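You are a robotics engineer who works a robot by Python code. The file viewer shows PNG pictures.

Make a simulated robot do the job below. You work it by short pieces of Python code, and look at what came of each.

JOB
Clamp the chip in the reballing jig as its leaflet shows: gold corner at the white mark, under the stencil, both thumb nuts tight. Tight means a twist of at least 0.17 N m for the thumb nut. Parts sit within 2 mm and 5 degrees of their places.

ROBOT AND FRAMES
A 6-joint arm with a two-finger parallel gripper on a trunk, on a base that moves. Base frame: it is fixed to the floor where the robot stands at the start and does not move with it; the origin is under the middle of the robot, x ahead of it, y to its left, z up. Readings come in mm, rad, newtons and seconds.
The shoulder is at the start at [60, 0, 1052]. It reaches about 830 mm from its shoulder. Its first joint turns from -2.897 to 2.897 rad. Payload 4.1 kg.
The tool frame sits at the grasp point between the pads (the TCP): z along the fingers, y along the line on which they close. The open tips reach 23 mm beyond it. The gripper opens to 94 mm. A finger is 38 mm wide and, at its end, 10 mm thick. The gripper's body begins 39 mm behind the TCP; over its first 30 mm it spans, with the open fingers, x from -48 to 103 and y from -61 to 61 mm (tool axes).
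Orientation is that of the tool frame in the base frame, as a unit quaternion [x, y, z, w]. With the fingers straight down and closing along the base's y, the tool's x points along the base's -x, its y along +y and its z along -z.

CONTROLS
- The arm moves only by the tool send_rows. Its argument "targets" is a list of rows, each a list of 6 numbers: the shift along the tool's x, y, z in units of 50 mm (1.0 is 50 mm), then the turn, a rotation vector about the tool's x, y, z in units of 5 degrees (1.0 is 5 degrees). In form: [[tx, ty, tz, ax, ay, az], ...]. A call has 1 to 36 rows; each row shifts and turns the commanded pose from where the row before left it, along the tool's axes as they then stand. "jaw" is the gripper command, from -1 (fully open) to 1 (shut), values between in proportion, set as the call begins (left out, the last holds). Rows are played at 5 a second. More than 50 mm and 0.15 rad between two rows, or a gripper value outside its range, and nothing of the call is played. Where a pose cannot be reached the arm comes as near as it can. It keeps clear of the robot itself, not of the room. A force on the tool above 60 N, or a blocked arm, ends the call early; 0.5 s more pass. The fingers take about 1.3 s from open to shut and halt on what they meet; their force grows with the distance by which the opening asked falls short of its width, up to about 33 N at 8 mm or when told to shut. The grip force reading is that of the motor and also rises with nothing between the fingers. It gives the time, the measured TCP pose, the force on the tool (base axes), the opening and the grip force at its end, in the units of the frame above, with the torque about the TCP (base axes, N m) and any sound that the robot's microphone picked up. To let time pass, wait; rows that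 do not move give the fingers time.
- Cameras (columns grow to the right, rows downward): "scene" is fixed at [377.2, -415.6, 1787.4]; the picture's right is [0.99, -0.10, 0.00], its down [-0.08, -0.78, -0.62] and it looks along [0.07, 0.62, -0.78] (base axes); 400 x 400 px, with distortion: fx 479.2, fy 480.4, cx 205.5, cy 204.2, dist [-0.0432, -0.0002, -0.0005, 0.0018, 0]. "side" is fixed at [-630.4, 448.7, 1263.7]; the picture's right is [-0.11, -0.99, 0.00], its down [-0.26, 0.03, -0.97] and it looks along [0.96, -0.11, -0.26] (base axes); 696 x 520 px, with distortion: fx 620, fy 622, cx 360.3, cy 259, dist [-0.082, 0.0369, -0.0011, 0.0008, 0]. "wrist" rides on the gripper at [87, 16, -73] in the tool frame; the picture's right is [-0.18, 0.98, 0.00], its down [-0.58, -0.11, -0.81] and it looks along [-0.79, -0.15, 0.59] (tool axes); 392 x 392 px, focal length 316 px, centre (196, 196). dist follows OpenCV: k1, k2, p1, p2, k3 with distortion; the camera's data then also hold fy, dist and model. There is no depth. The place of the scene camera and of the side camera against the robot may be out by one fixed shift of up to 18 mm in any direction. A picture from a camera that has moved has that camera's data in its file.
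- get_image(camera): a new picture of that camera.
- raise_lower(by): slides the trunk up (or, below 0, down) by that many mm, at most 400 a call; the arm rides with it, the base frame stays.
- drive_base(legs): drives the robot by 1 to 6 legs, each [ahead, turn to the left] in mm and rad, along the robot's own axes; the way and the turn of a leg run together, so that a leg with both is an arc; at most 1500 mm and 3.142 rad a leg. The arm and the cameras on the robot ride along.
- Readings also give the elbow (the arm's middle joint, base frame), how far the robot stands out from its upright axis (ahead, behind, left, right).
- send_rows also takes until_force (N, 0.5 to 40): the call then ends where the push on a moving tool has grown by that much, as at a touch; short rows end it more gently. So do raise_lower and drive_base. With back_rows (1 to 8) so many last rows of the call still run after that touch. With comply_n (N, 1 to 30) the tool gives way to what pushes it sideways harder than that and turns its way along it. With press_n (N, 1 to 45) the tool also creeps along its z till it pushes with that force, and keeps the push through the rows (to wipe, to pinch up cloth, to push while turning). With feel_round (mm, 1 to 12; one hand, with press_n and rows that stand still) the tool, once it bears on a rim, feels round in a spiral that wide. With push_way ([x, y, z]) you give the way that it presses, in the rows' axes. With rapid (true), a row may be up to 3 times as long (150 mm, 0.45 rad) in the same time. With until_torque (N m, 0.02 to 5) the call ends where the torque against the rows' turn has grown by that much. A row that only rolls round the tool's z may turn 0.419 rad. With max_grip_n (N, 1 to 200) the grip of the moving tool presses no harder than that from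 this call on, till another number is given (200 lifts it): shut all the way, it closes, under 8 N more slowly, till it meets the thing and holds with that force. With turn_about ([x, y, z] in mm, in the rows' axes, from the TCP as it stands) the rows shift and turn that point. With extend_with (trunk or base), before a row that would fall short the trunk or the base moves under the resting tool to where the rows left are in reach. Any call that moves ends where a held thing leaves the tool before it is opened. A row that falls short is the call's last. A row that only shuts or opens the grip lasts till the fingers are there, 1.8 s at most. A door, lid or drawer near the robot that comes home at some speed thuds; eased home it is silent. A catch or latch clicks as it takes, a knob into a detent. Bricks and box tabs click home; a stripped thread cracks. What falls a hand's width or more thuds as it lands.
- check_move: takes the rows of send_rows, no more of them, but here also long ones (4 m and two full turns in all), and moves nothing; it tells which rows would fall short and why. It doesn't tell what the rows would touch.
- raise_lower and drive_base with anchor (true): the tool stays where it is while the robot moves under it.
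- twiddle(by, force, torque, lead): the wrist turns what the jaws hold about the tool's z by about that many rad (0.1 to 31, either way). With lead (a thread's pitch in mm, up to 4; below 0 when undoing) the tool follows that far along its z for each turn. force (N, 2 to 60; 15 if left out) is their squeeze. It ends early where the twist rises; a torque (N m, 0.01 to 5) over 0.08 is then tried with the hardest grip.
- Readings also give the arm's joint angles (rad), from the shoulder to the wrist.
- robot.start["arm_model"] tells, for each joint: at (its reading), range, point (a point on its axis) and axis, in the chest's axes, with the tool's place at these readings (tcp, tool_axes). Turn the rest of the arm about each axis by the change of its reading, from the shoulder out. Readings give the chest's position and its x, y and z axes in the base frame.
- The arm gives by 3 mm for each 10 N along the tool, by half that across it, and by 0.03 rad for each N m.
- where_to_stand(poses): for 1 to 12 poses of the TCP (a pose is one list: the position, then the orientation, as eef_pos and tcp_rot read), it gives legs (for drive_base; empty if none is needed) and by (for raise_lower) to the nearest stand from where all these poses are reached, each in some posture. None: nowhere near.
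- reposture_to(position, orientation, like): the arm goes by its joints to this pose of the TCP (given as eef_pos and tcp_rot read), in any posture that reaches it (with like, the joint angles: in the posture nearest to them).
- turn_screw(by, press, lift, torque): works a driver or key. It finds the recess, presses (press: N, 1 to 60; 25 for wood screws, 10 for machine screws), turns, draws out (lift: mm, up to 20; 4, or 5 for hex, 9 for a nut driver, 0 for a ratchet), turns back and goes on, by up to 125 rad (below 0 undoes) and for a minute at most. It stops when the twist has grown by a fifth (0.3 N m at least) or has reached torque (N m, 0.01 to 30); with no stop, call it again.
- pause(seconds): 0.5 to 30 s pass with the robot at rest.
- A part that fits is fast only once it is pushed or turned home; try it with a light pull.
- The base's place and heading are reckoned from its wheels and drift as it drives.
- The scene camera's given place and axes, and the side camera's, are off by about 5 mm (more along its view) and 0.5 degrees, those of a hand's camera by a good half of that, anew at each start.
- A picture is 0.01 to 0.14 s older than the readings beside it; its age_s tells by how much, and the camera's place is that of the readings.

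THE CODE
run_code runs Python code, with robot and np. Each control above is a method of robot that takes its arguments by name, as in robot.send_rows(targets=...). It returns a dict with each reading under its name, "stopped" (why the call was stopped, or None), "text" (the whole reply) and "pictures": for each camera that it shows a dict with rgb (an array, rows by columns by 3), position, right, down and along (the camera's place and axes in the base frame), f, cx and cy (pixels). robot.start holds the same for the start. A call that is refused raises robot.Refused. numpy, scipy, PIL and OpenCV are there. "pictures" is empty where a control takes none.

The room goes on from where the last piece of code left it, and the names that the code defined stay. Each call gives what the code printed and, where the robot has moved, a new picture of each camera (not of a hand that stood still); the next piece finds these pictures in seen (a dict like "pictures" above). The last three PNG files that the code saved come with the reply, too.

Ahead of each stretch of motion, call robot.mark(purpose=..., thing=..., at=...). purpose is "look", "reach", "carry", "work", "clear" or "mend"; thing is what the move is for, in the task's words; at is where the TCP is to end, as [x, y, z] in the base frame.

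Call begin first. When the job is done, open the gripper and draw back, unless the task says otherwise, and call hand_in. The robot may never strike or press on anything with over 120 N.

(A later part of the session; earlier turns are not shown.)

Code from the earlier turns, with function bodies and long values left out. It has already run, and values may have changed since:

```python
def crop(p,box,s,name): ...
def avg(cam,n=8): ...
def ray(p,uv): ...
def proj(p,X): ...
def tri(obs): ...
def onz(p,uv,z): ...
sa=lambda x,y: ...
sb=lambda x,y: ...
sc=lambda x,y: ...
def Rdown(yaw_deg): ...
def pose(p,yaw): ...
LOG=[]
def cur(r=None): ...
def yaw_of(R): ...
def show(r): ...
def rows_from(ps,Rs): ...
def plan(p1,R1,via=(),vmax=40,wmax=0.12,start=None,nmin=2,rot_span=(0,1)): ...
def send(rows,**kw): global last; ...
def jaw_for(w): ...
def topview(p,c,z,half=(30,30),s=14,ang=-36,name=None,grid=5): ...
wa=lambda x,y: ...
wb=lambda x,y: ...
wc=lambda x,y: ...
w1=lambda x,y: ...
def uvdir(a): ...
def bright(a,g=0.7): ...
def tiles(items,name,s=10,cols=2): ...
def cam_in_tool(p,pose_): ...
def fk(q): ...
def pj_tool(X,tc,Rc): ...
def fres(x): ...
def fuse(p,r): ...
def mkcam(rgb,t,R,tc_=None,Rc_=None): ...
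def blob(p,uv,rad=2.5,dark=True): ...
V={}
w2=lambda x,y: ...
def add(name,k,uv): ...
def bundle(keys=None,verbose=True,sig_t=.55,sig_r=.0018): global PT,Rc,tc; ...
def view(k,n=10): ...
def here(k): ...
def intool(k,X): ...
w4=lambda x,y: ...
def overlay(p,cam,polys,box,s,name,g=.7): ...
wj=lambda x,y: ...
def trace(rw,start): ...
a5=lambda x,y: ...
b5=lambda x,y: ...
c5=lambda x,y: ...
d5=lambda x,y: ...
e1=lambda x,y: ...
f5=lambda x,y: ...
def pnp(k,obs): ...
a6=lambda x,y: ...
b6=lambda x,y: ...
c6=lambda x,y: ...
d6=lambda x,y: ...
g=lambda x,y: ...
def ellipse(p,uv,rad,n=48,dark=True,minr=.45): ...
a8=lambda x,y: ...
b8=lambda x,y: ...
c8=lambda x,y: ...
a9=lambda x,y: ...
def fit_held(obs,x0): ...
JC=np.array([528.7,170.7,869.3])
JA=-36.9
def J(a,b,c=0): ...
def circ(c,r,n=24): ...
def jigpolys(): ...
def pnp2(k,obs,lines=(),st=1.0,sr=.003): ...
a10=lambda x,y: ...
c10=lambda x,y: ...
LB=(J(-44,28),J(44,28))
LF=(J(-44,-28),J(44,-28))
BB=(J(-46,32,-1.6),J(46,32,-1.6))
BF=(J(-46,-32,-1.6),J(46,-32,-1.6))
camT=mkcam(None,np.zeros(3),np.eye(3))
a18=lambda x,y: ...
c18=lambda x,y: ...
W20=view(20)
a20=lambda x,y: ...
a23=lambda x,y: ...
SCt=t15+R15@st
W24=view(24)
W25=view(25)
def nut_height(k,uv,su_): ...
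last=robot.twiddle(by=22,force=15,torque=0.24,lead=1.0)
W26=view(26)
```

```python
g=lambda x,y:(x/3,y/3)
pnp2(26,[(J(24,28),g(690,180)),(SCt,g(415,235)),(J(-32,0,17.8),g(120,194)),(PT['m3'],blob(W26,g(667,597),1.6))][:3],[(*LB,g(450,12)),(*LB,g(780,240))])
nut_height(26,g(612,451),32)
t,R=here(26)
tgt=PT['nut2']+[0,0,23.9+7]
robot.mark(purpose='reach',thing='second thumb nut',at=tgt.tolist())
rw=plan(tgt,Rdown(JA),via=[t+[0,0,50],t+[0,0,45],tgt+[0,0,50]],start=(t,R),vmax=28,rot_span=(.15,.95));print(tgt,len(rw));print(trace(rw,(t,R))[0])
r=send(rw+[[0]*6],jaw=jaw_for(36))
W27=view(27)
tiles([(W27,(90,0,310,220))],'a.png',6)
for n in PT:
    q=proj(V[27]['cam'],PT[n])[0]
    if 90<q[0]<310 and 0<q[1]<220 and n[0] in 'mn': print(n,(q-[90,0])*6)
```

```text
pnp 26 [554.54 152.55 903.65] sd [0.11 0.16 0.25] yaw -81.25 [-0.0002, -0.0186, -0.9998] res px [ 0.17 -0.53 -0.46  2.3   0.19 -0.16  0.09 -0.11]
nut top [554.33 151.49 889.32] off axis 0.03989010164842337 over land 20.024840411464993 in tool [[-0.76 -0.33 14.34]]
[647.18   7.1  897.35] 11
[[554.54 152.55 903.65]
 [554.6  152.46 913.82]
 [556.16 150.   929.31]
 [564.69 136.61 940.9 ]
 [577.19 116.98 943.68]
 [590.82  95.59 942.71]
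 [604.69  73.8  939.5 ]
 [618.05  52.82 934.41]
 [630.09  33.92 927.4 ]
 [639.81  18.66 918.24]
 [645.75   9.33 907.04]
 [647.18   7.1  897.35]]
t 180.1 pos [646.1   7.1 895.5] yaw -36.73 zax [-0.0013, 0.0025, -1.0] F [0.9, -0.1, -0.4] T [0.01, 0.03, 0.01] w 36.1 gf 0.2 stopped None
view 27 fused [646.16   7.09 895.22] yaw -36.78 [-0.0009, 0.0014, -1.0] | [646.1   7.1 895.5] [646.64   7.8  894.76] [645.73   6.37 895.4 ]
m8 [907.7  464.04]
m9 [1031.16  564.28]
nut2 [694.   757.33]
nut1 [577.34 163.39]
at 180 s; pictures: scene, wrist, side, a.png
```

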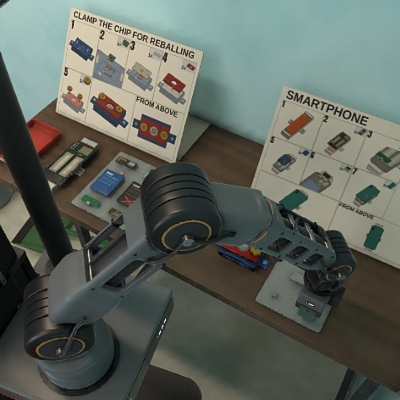

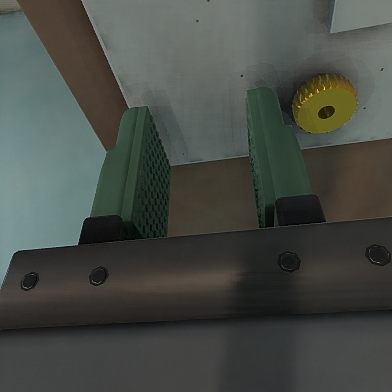

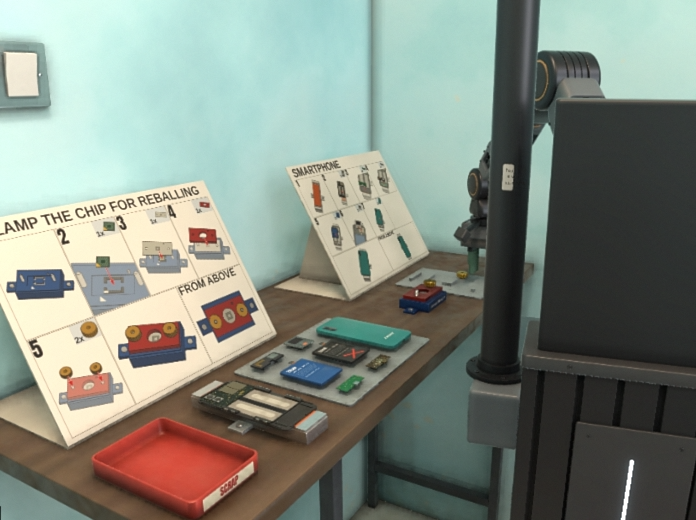

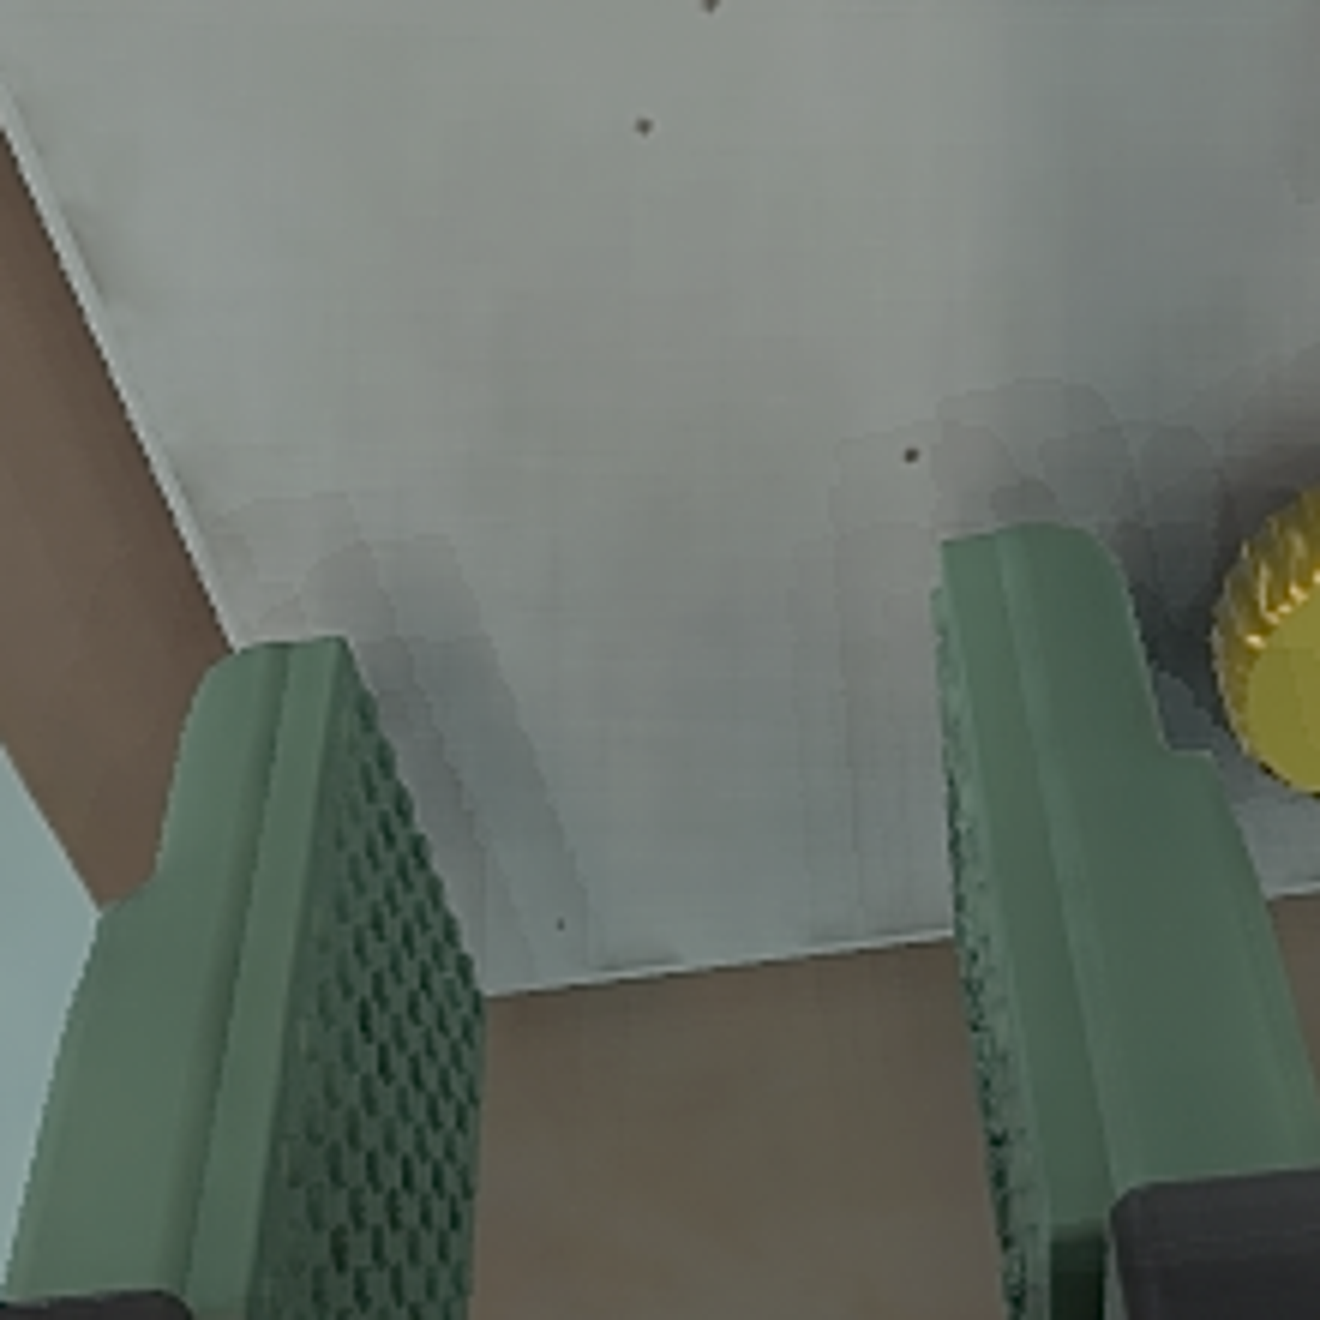

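```python
print(LOG[-1]['text'][-300:])
tiles([(W27,(280,60,380,150))],'a.png',10)
D2=avg('side');S2=avg('scene')
tiles([(D2,(390,240,490,320))],'b.png',10)
a=blob(W27,(326.5,112.3),9);print(a)
ob=[(PT['m8'],blob(W27,a23(911,455),2.2)),(onz(V[20]['cam'],blob(W20,a20(470,872),1.8),PT['m8'][2]),blob(W27,a23(561,924),1.8))]
pnp2(27,ob)
X=onz(V[27]['cam'],a,866.45);print(X,intool(27,X),X-PT['nut2'])
overlay(W27,V[27]['cam'],[circ(X,12,48),circ(X-[0,0,9],12.3,48),circ(X,3.3)],(280,60,380,150),10,'a.png')
```

```text
about the tool's z of: [2.269, -3.665]
trunk travel left (down, up): [-482.0, 108.0]
robot x, y, heading: [118.6, -27.1, -0.443]
stands out: [522.0, 261.0, 312.0, 268.0]
chest position: [116.3, -25.7, 1052.4]
chest axes: [[0.9034, -0.4289, -0.0002], [0.4289, 0.9034, -0.0002], [0.0002, 0.0001, 1.0]]
[326.27 112.28]
pnp 27 [646.11   6.73 895.86] sd [0.31 0.25 0.5 ] yaw -36.77 [-0.0008, 0.0008, -1.0] res px [ 0.   -0.04 -0.01  0.08]
[679.31  45.78 866.45] [[-3.25 51.15 29.41]] [32.13 38.68  0.  ]
at 180 s; pictures: b.png, a.png
```

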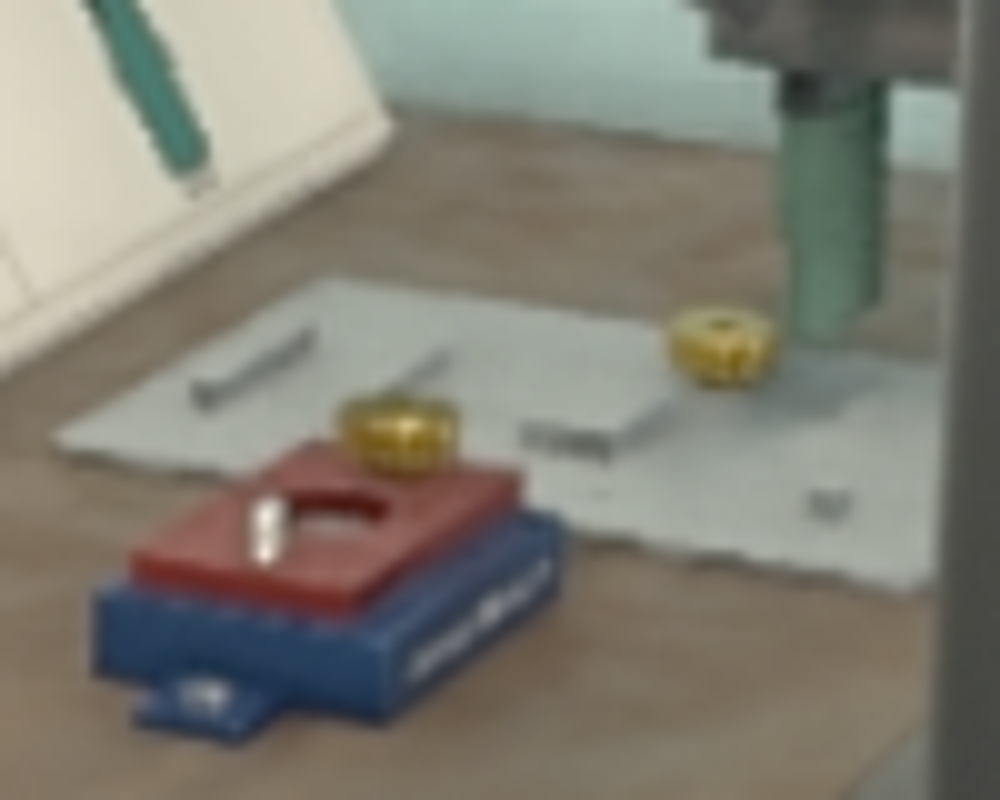

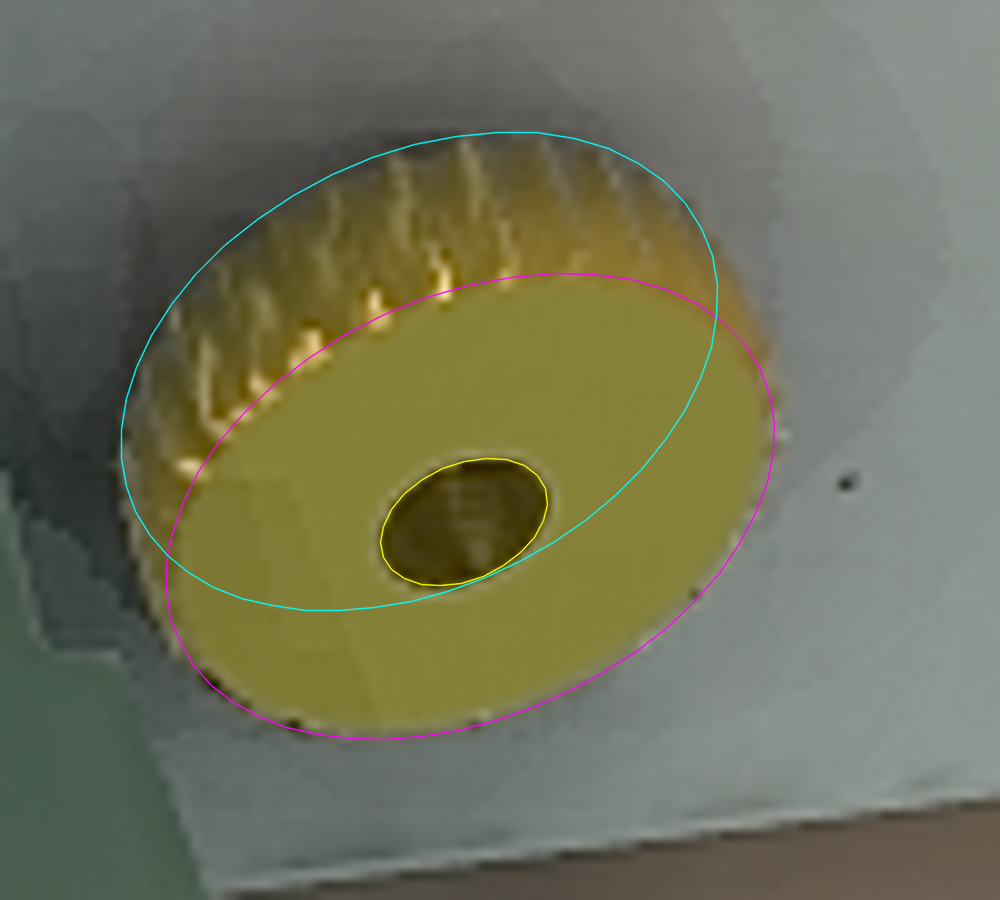

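```python
PT['nut2']=X.copy()
t,R=here(27);tgt=X+[0,0,23.9+5]
robot.mark(purpose='mend',thing='second thumb nut',at=tgt.tolist())
rw=plan(tgt,Rdown(JA),via=[t+[0,0,12],tgt+[0,0,16]],start=(t,R),vmax=18);print(tgt,len(rw));print(trace(rw,(t,R))[0])
r=send(rw+[[0]*6])
W28=view(28)
tiles([(W28,(90,0,310,220))],'a.png',6)
for n in PT:
    q=proj(V[28]['cam'],PT[n])[0]
    if 0<q[0]<392 and 0<q[1]<220 and n[0] in 'mn': print(n,(q-[90,0])*6)
```

```text
[679.31  45.78 895.35] 5
[[646.11   6.73 895.86]
 [649.39  10.59 901.81]
 [657.97  20.68 905.51]
 [668.1   32.59 905.83]
 [676.61  42.61 902.02]
 [679.31  45.78 895.35]]
t 181.5 pos [680.7  45.9 897. ] yaw -36.72 zax [0.0, 0.0, -1.0] F [0.6, 0.4, 0.0] T [0.01, 0.0, -0.05] w 36.1 gf 0.0 stopped None
view 28 fused [680.65  45.09 896.94] yaw -36.83 [0.001, -0.0004, -1.0] | [680.7  45.9 897. ] [680.92  45.71 896.79] [680.32  43.67 897.02]
m8 [190.87 507.24]
m9 [343.29 601.91]
nut2 [676.44 717.96]
nut1 [-318.58  232.98]
at 182 s; pictures: scene, wrist, side, a.png
```

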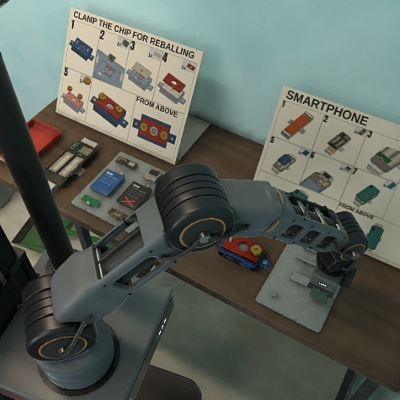

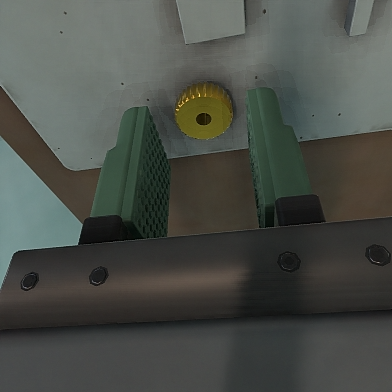

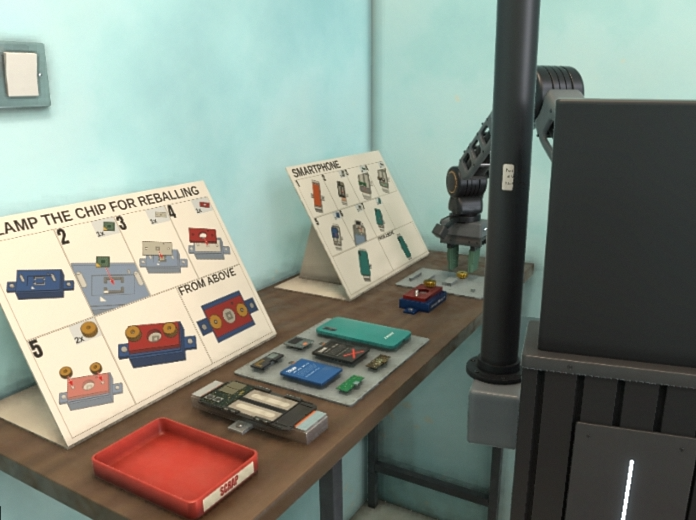

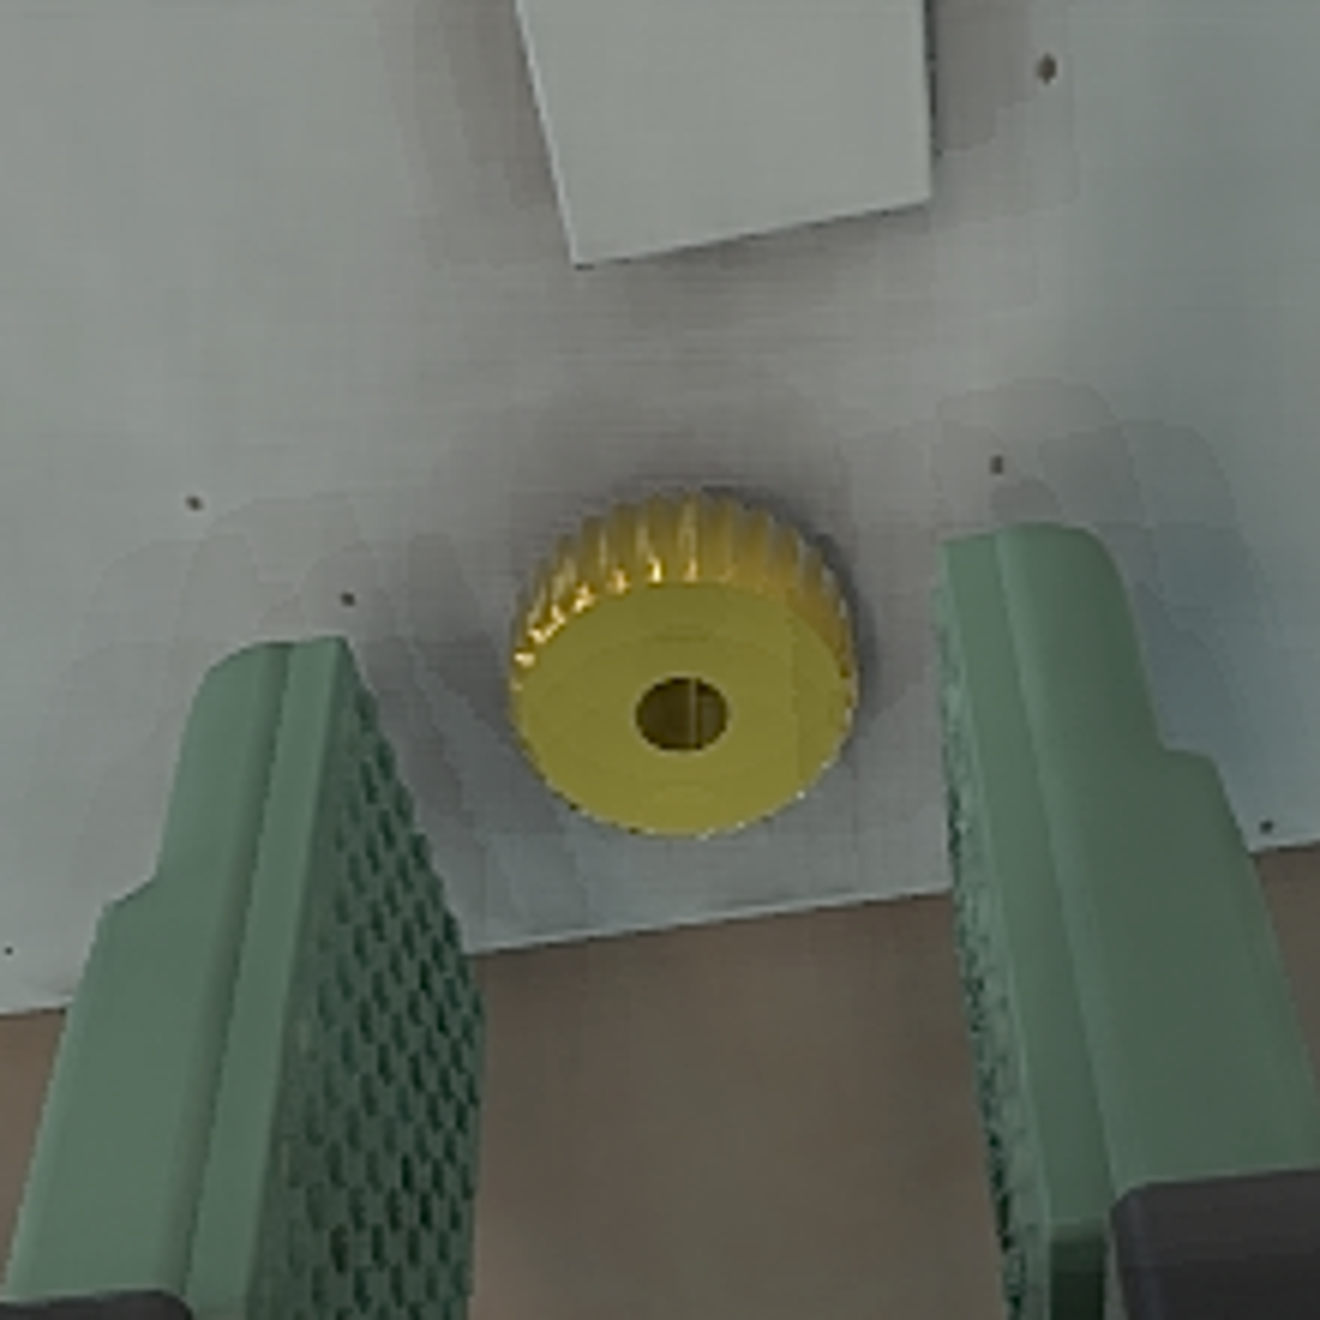

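```python
zm=PT['m8'][2]
PT['m22']=onz(V[20]['cam'],blob(W20,a20(470,872),1.8),zm);PT['m23']=onz(V[27]['cam'],blob(W27,a23(644,126),2.2),zm);PT['m24']=onz(V[27]['cam'],blob(W27,(280+847/10,60+483/10),2),zm)
ob=[(PT['m8'],blob(W28,a23(194,503),2.2)),(PT['m9'],blob(W28,a23(348,599),2.2)),(PT['m22'],blob(W28,a23(9,950),1.8)),(PT['m23'],blob(W28,(61,32),2.2)),(PT['m24'],blob(W28,a23(996,465),2.2))]
pnp2(28,ob)
X=onz(V[28]['cam'],a23(682,714),866.45);nt=intool(28,X)[0];print(X,nt)
t,R=here(28);d=nt-[0.1,-.2,15.9]
robot.mark(purpose='reach',thing='second thumb nut',at=(t+R@d).tolist())
d[0]*=.7
r=send([[d[0]*.5/50,d[1]*.5/50,d[2]*.3/50,0,0,0],[d[0]*.5/50,d[1]*.5/50,d[2]*.45/50,0,0,0],[0,0,d[2]*.25/50,0,0,0]],until_force=6)
if not r['stopped']: r=send([[0]*6],jaw=1,max_grip_n=20)
W29=view(29)
tiles([(W29,(90,0,310,220))],'a.png',6)
```

```text
pnp 28 [680.65  43.77 896.26] sd [0.19 0.28 0.39] yaw -37.05 [0.0059, -0.0002, -1.0] res px [ 0.28 -0.24  0.33 -0.42  0.43  0.3  -0.28 -0.19 -2.46 36.14]
[679.1   45.41 866.45] [ 2.37  0.28 29.8 ]
t 182.5 pos [679.3  44.9 883.4] yaw -36.72 zax [0.0, 0.0, -1.0] F [-0.5, 0.6, 0.3] T [-0.02, 0.02, 0.03] w 36.1 gf 0.1 stopped None
t 183.7 pos [679.2  45.1 883.5] yaw -36.72 zax [-0.0019, 0.0006, -1.0] F [0.5, -0.3, -0.3] T [0.02, -0.01, 0.0] w 23.9 gf 17.7 stopped None
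view 29 fused [679.35  45.99 883.65] yaw -36.77 [-0.0006, -0.0001, -1.0] | [679.2  45.1 883.5] [680.37  46.3  884.37] [678.48  46.57 883.06]
at 184 s; pictures: scene, wrist, side, a.png
```

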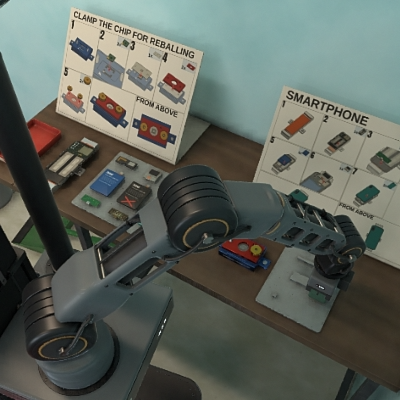

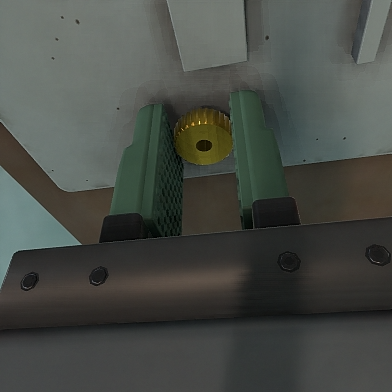

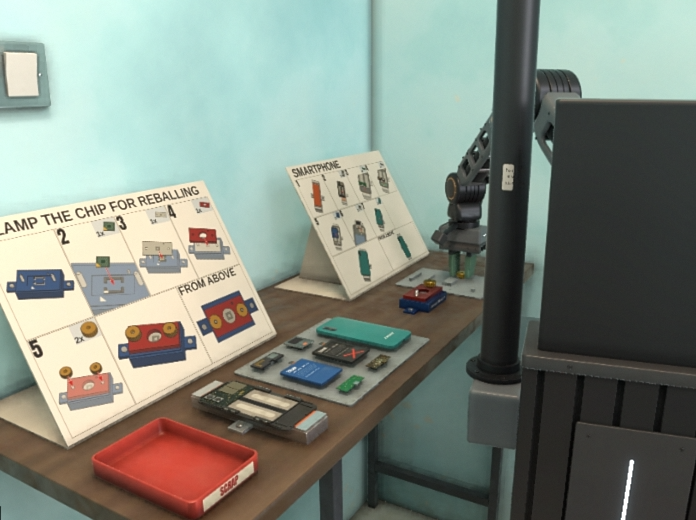

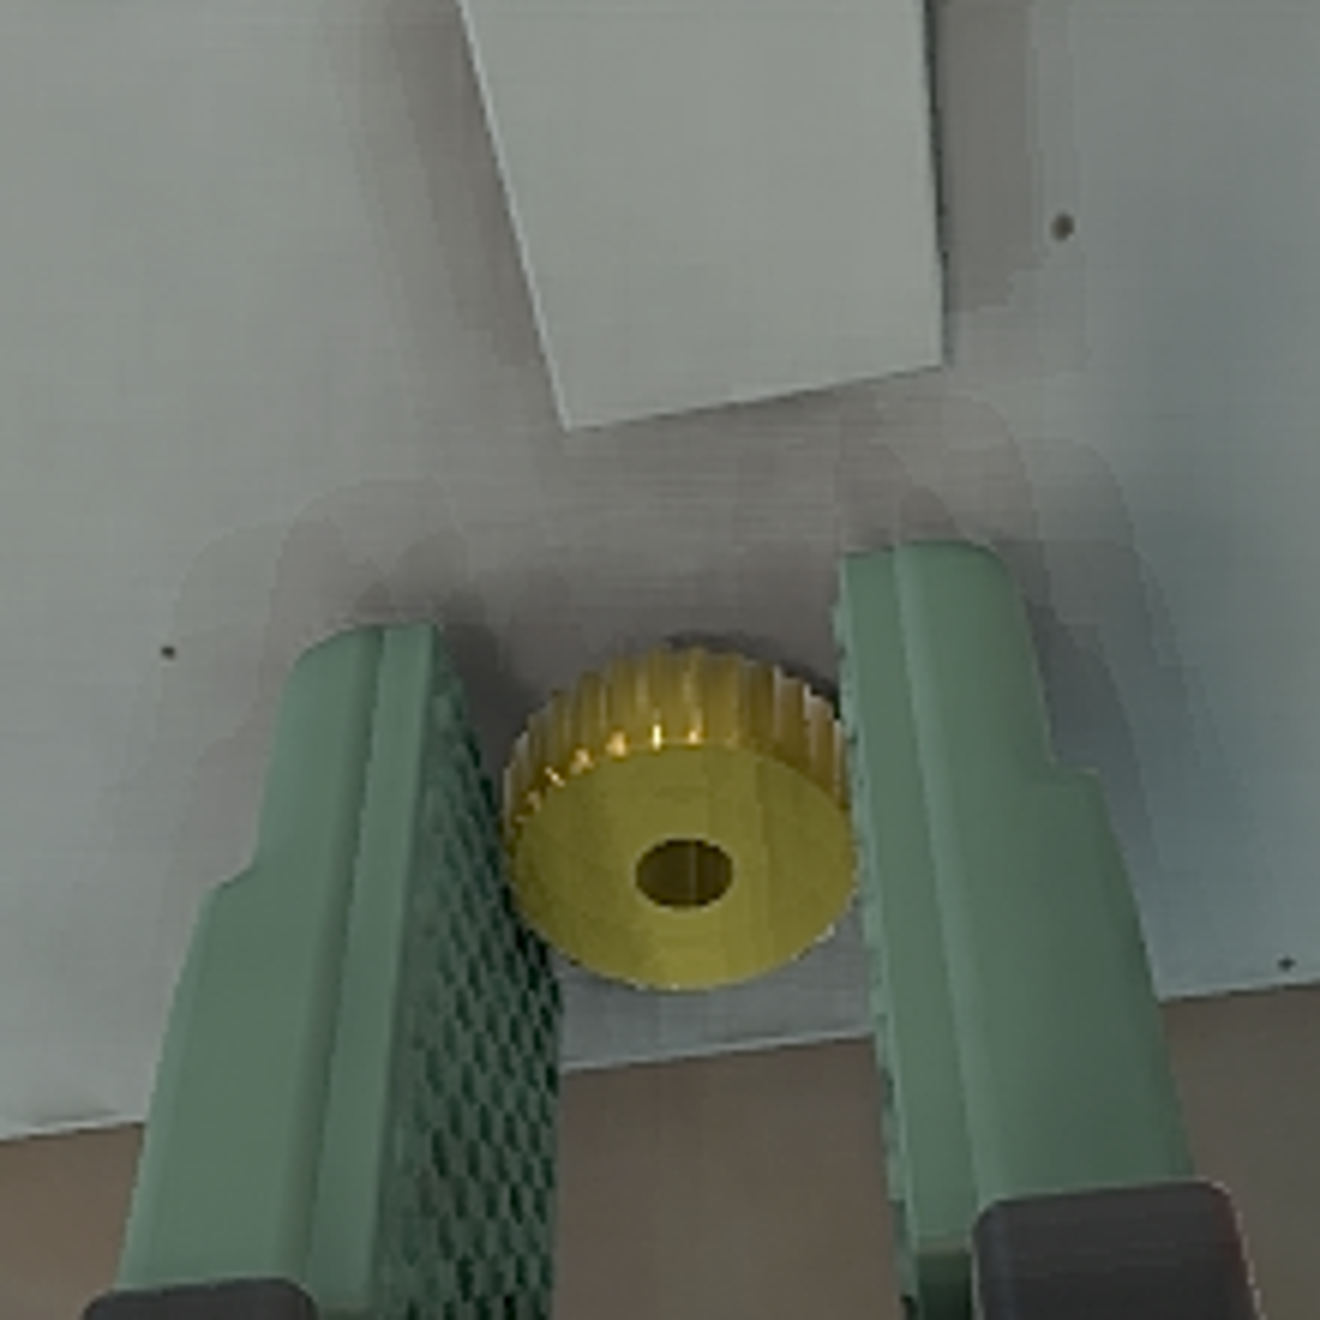

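```python
nt=onz(camT,a23(684,873),16.5);print(nt)
t,R=V[29]['t'],V[29]['R'];R1=Rdown(JA)
tgt=J(-32,0,17.8+5+12.8)-R1@nt
robot.mark(purpose='carry',thing='second thumb nut',at=tgt.tolist())
rw=plan(tgt,R1,via=[t+[0,0,70],tgt+[0,0,50]],start=(t,R),vmax=28);print(tgt,len(rw));print(trace(rw,(t,R))[0])
r=send(rw+[[0]*6])
W30=view(30)
tiles([(W30,(90,0,310,220))],'a.png',6)
```

```text
[-0.18 -0.19 16.5 ]
[503.08 190.18 921.4 ] 13
[[679.35  45.99 883.65]
 [678.13  46.99 893.53]
 [672.29  51.77 906.65]
 [660.92  61.06 919.33]
 [645.37  73.79 929.96]
 [627.04  88.78 938.29]
 [607.06 105.13 944.37]
 [586.37 122.04 948.22]
 [565.88 138.81 949.85]
 [546.45 154.7  949.17]
 [529.02 168.96 946.01]
 [514.72 180.65 939.98]
 [505.48 188.21 930.78]
 [503.08 190.18 921.4 ]]
t 186.8 pos [501.4 190.7 922. ] yaw -36.72 zax [-0.0019, 0.0006, -1.0] F [0.7, -0.3, 0.6] T [0.0, 0.01, 0.01] w 23.9 gf 17.9 stopped None
view 30 fused [501.34 190.87 921.81] yaw -36.71 [-0.0004, -0.0007, -1.0] | [501.4 190.7 922. ] [502.05 191.72 921.72] [500.58 190.19 921.73]
at 187 s; pictures: scene, wrist, side, a.png
```

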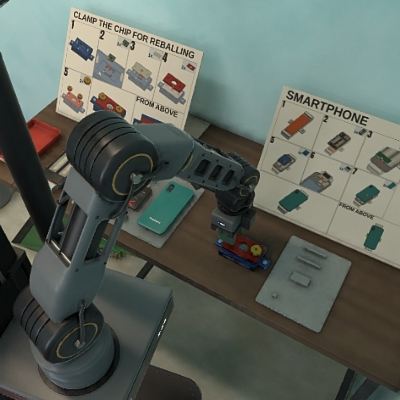

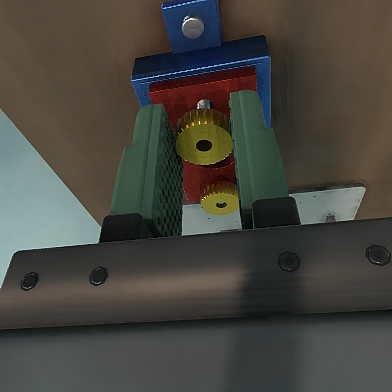

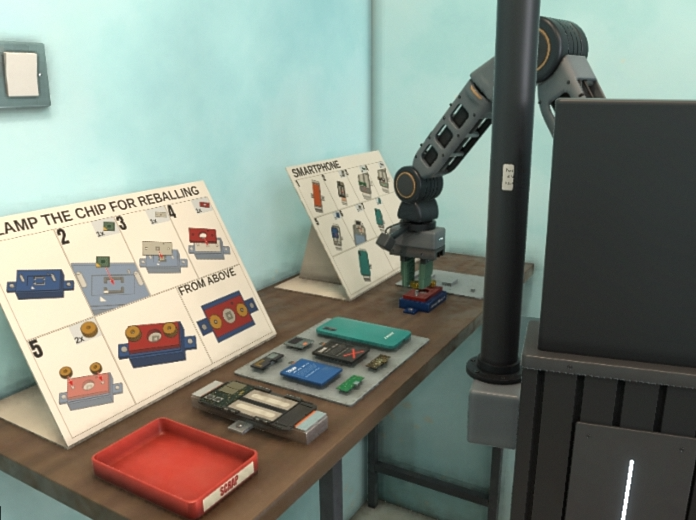

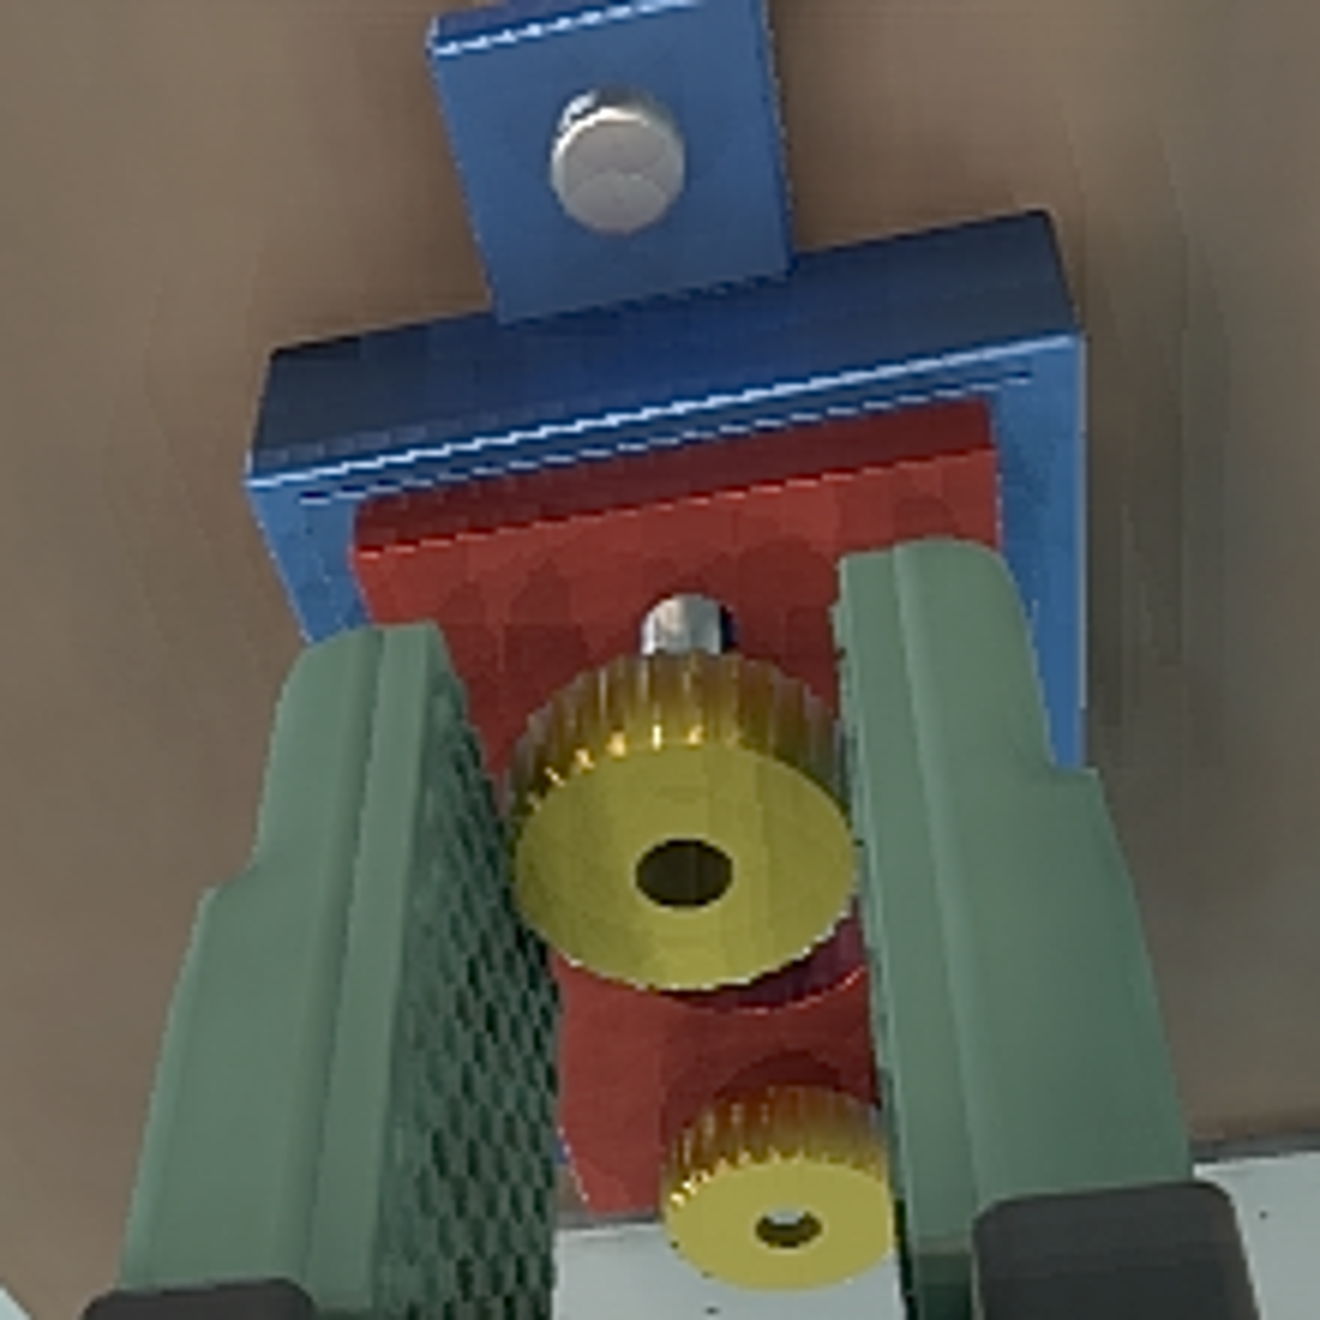

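```python
ob=[(J(-44,-28),a23(300,503)),(J(-44,28),a23(1031,376)),(PT['screwL'],a23(618,170)),(J(32,0,20.1),a23(789,1228)),(J(-32,0,7.4),a23(685,630)),(PT['m20'],blob(W30,a23(711,1310),2)),(PT['jigFLbot'],a23(272,352))]
pnp2(30,ob,[(*BB,a23(1088,400)),(*BB,a23(1088,750)),(*BF,a23(305,635))])
s_=intool(30,J(-32,0,17.8))[0];print('stud tip in tool',s_,'nut top',nt,'diff',s_-nt-[0,0,12.8])
overlay(W30,V[30]['cam'],jigpolys()+[circ(J(-32,0,7.4),3)],(120,50,280,150),8,'a.png')
```

```text
pnp 30 [500.76 191.47 921.61] sd [0.32 0.19 0.3 ] yaw -36.64 [0.0127, -0.0008, -0.9999] res px [-0.11 -0.16  0.36  0.25  0.64 -0.35 -0.1  -1.08 -0.19  0.48 26.68  1.93 -0.29  0.   -0.41 -0.9   0.25]
stud tip in tool [-2.44 -0.08 34.54] nut top [-0.18 -0.19 16.5 ] diff [-2.26  0.11  5.24]
at 187 s; pictures: a.png
```

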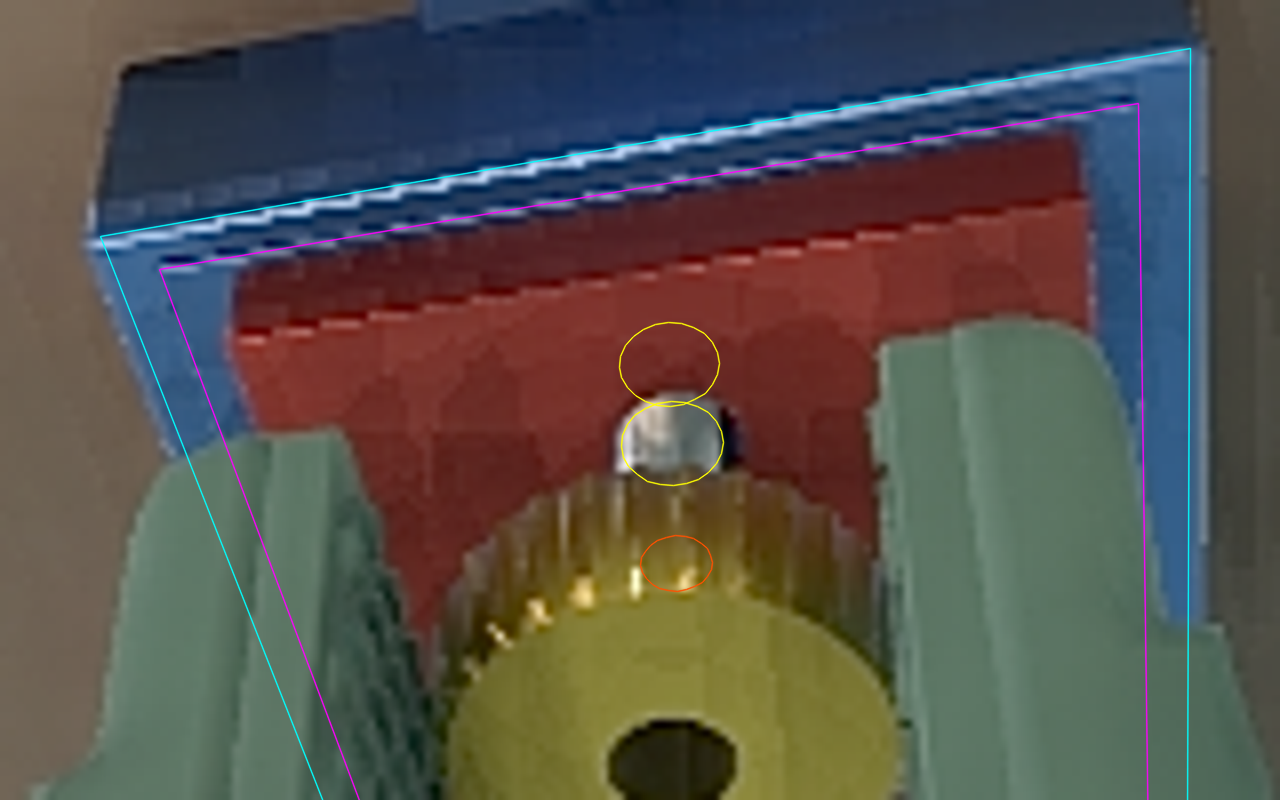

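```python
pnp2(30,ob[:5]+ob[6:],[(*BB,a23(1088,400)),(*BB,a23(1088,750)),(*BF,a23(305,635))])
s_=intool(30,J(-32,0,17.8))[0];d=s_-nt-[0,0,12.8];print('diff',d)
t,R=here(30)
robot.mark(purpose='carry',thing='second thumb nut',at=(t+R@[d[0],d[1],d[2]+6.2]).tolist())
assert abs(d[0]+2.1)<.6 and abs(d[1])<.6
rw=np.array([[0,0,s/50,0,0,0] for s in [1,1.3,1.7,1.7,1.6,1.5,1.2,1,.8]]);rw[0,:2]=np.array([d[0],d[1]])*.7/50;rw[1,:2]=np.array([d[0],d[1]])*.3/50
r=send(rw.tolist(),until_force=5)
W31=view(31)
tiles([(W31,(90,0,310,220))],'a.png',6)
```

```text
pnp 30 [501.56 191.28 921.34] sd [0.18 0.17 0.24] yaw -36.90 [0.0001, 0.0007, -1.0] res px [-0.23 -0.24  0.36  0.09  0.57 -0.4   0.19 -0.09 -0.34  0.47 -0.01  0.27 -0.32 -0.48  0.24]
diff [-1.89  0.01  4.94]
t 188.5 pos [504.1 189.2 915.8] yaw -36.72 zax [-0.0019, 0.0006, -1.0] F [0.2, -0.5, 0.2] T [-0.01, 0.01, 0.0] w 23.9 gf 17.8 stopped stopped in row 6: the force on the tool changed by as much as was asked; the commanded pose now lies on the row's line, as far along as the tool got
view 31 fused [504.1  189.75 916.62] yaw -36.78 [-0.0007, -0.0004, -1.0] | [504.1 189.2 915.8] [504.45 191.17 916.99] [503.76 188.9  917.08]
at 188 s; pictures: scene, wrist, side, a.png
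```

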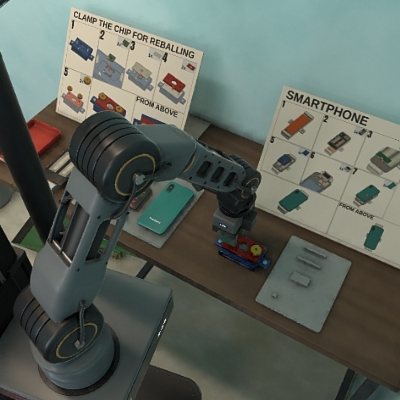

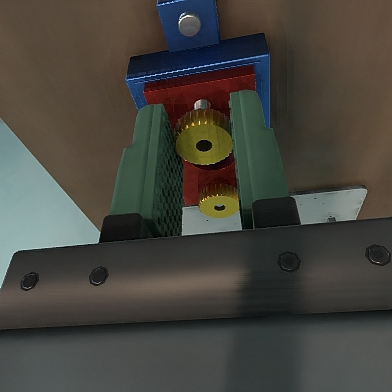

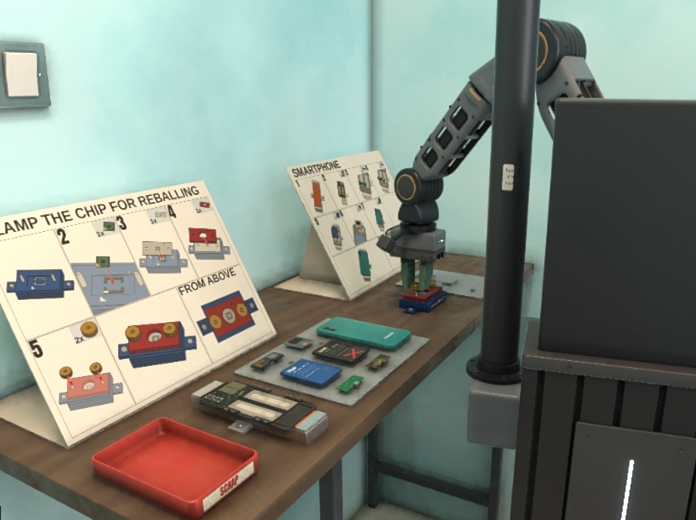

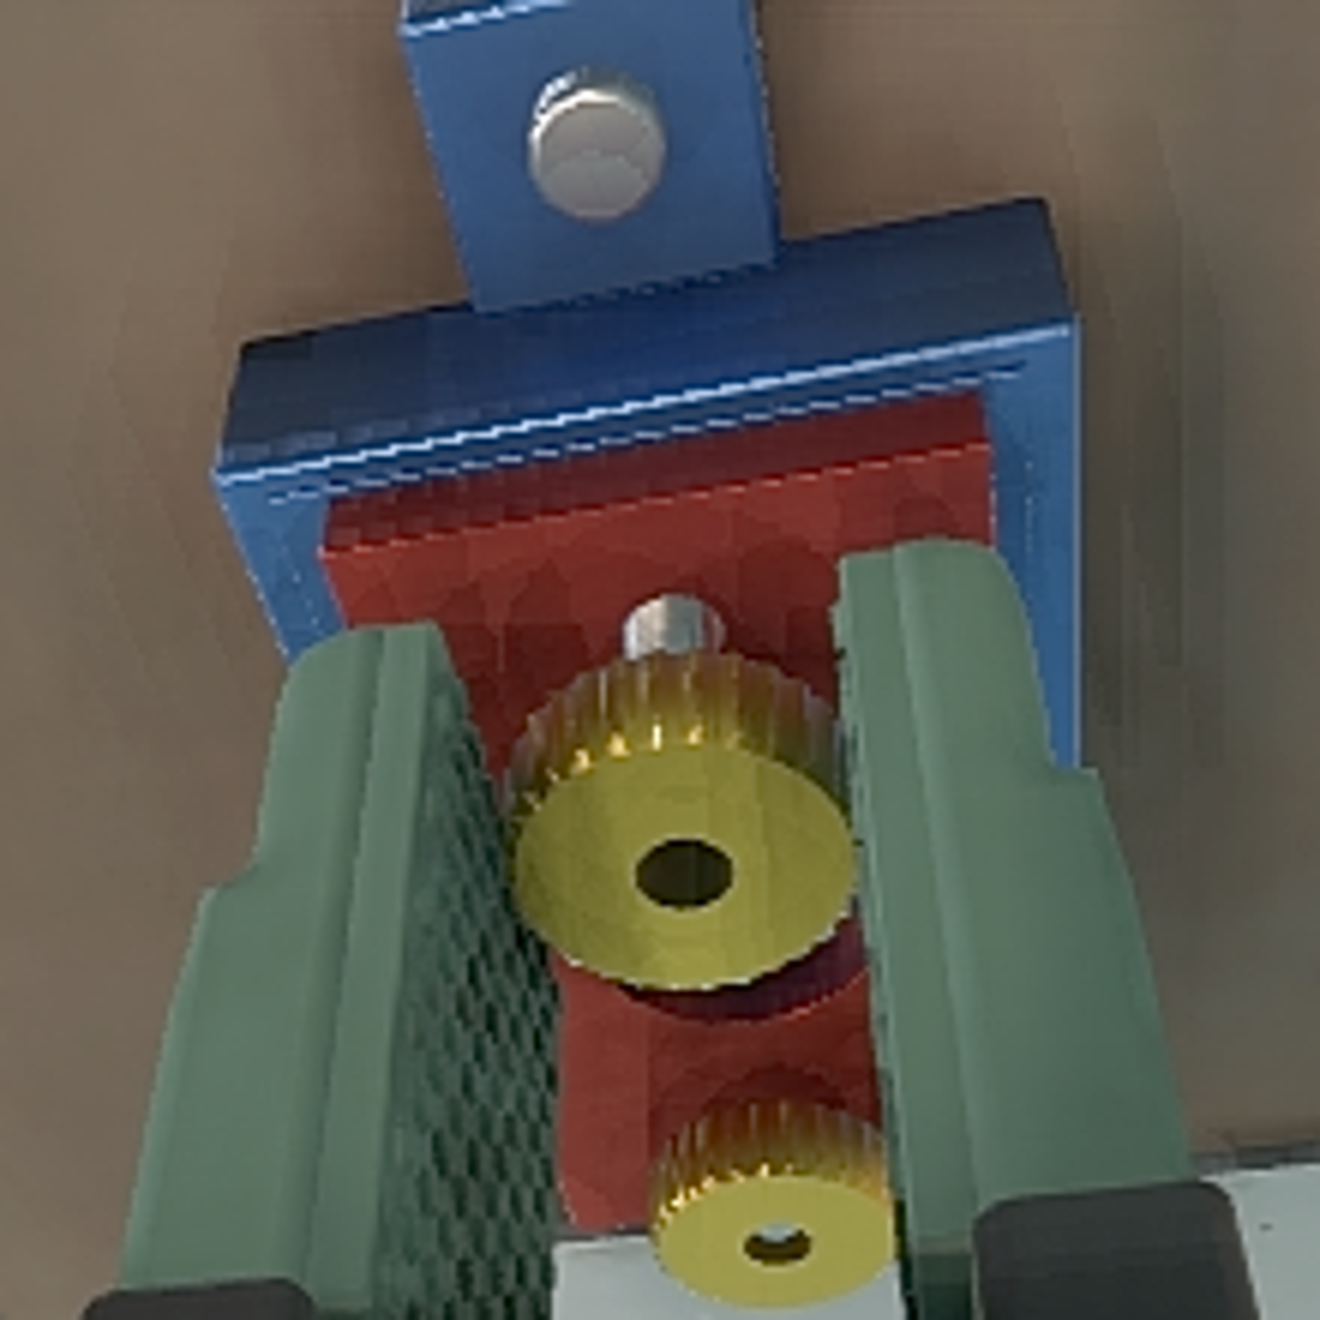

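```python
ob=[(J(-44,-28),a23(270,501)),(J(-44,28),a23(1025,372)),(PT['screwL'],a23(598,154)),(J(32,0,20.1),a23(777,1246)),(J(-32,0,7.4),a23(667,632)),(PT['jigFLbot'],a23(242,345))]
pnp2(31,ob,[(*BB,a23(1083,400)),(*BB,a23(1082,750)),(*BF,a23(287,660))])
s_=intool(31,J(-32,0,17.8))[0];d=s_-nt-[0,0,12.8];print('diff',d)
```

```text
pnp 31 [504.65 190.12 917.2 ] sd [0.16 0.15 0.22] yaw -36.81 [-0.0003, 0.0002, -1.0] res px [-0.4  -0.29  0.33 -0.17  0.47 -0.06  0.18 -0.14 -0.33  0.61  0.07  0.27 -0.2  -0.21  0.09]
diff [ 1.28 -0.89  0.8 ]
at 188 s; pictures: none, as the robot has not moved
```

```python
t,R=here(31)
robot.mark(purpose='carry',thing='second thumb nut',at=(t+R@[d[0],d[1],d[2]+6.2]).tolist())
rw=np.array([[0,0,s/50,0,0,0] for s in [0,.4,1,1.2,1.5,1.4,1.1,.8]]);rw[0,:2]=np.array([d[0],d[1]])*.75/50
r=send(rw.tolist(),until_force=6)
W32=view(32)
tiles([(W32,(90,0,310,220))],'a.png',6)
```

```text
t 190.5 pos [501.7 189.4 909.4] yaw -36.83 zax [-0.0038, -0.0051, -1.0] F [-2.7, -3.4, 0.9] T [0.03, -0.03, 0.0] w 23.9 gf 17.4 stopped stopped in row 8: the force on the tool changed by as much as was asked; the commanded pose now lies on the row's line, as far along as the tool got
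view 32 fused [502.18 189.48 910.51] yaw -36.79 [-0.0038, -0.0046, -1.0] | [501.7 189.4 909.4] [503.11 189.75 911.27] [501.72 189.3  910.87]
at 190 s; pictures: scene, wrist, side, a.png
```

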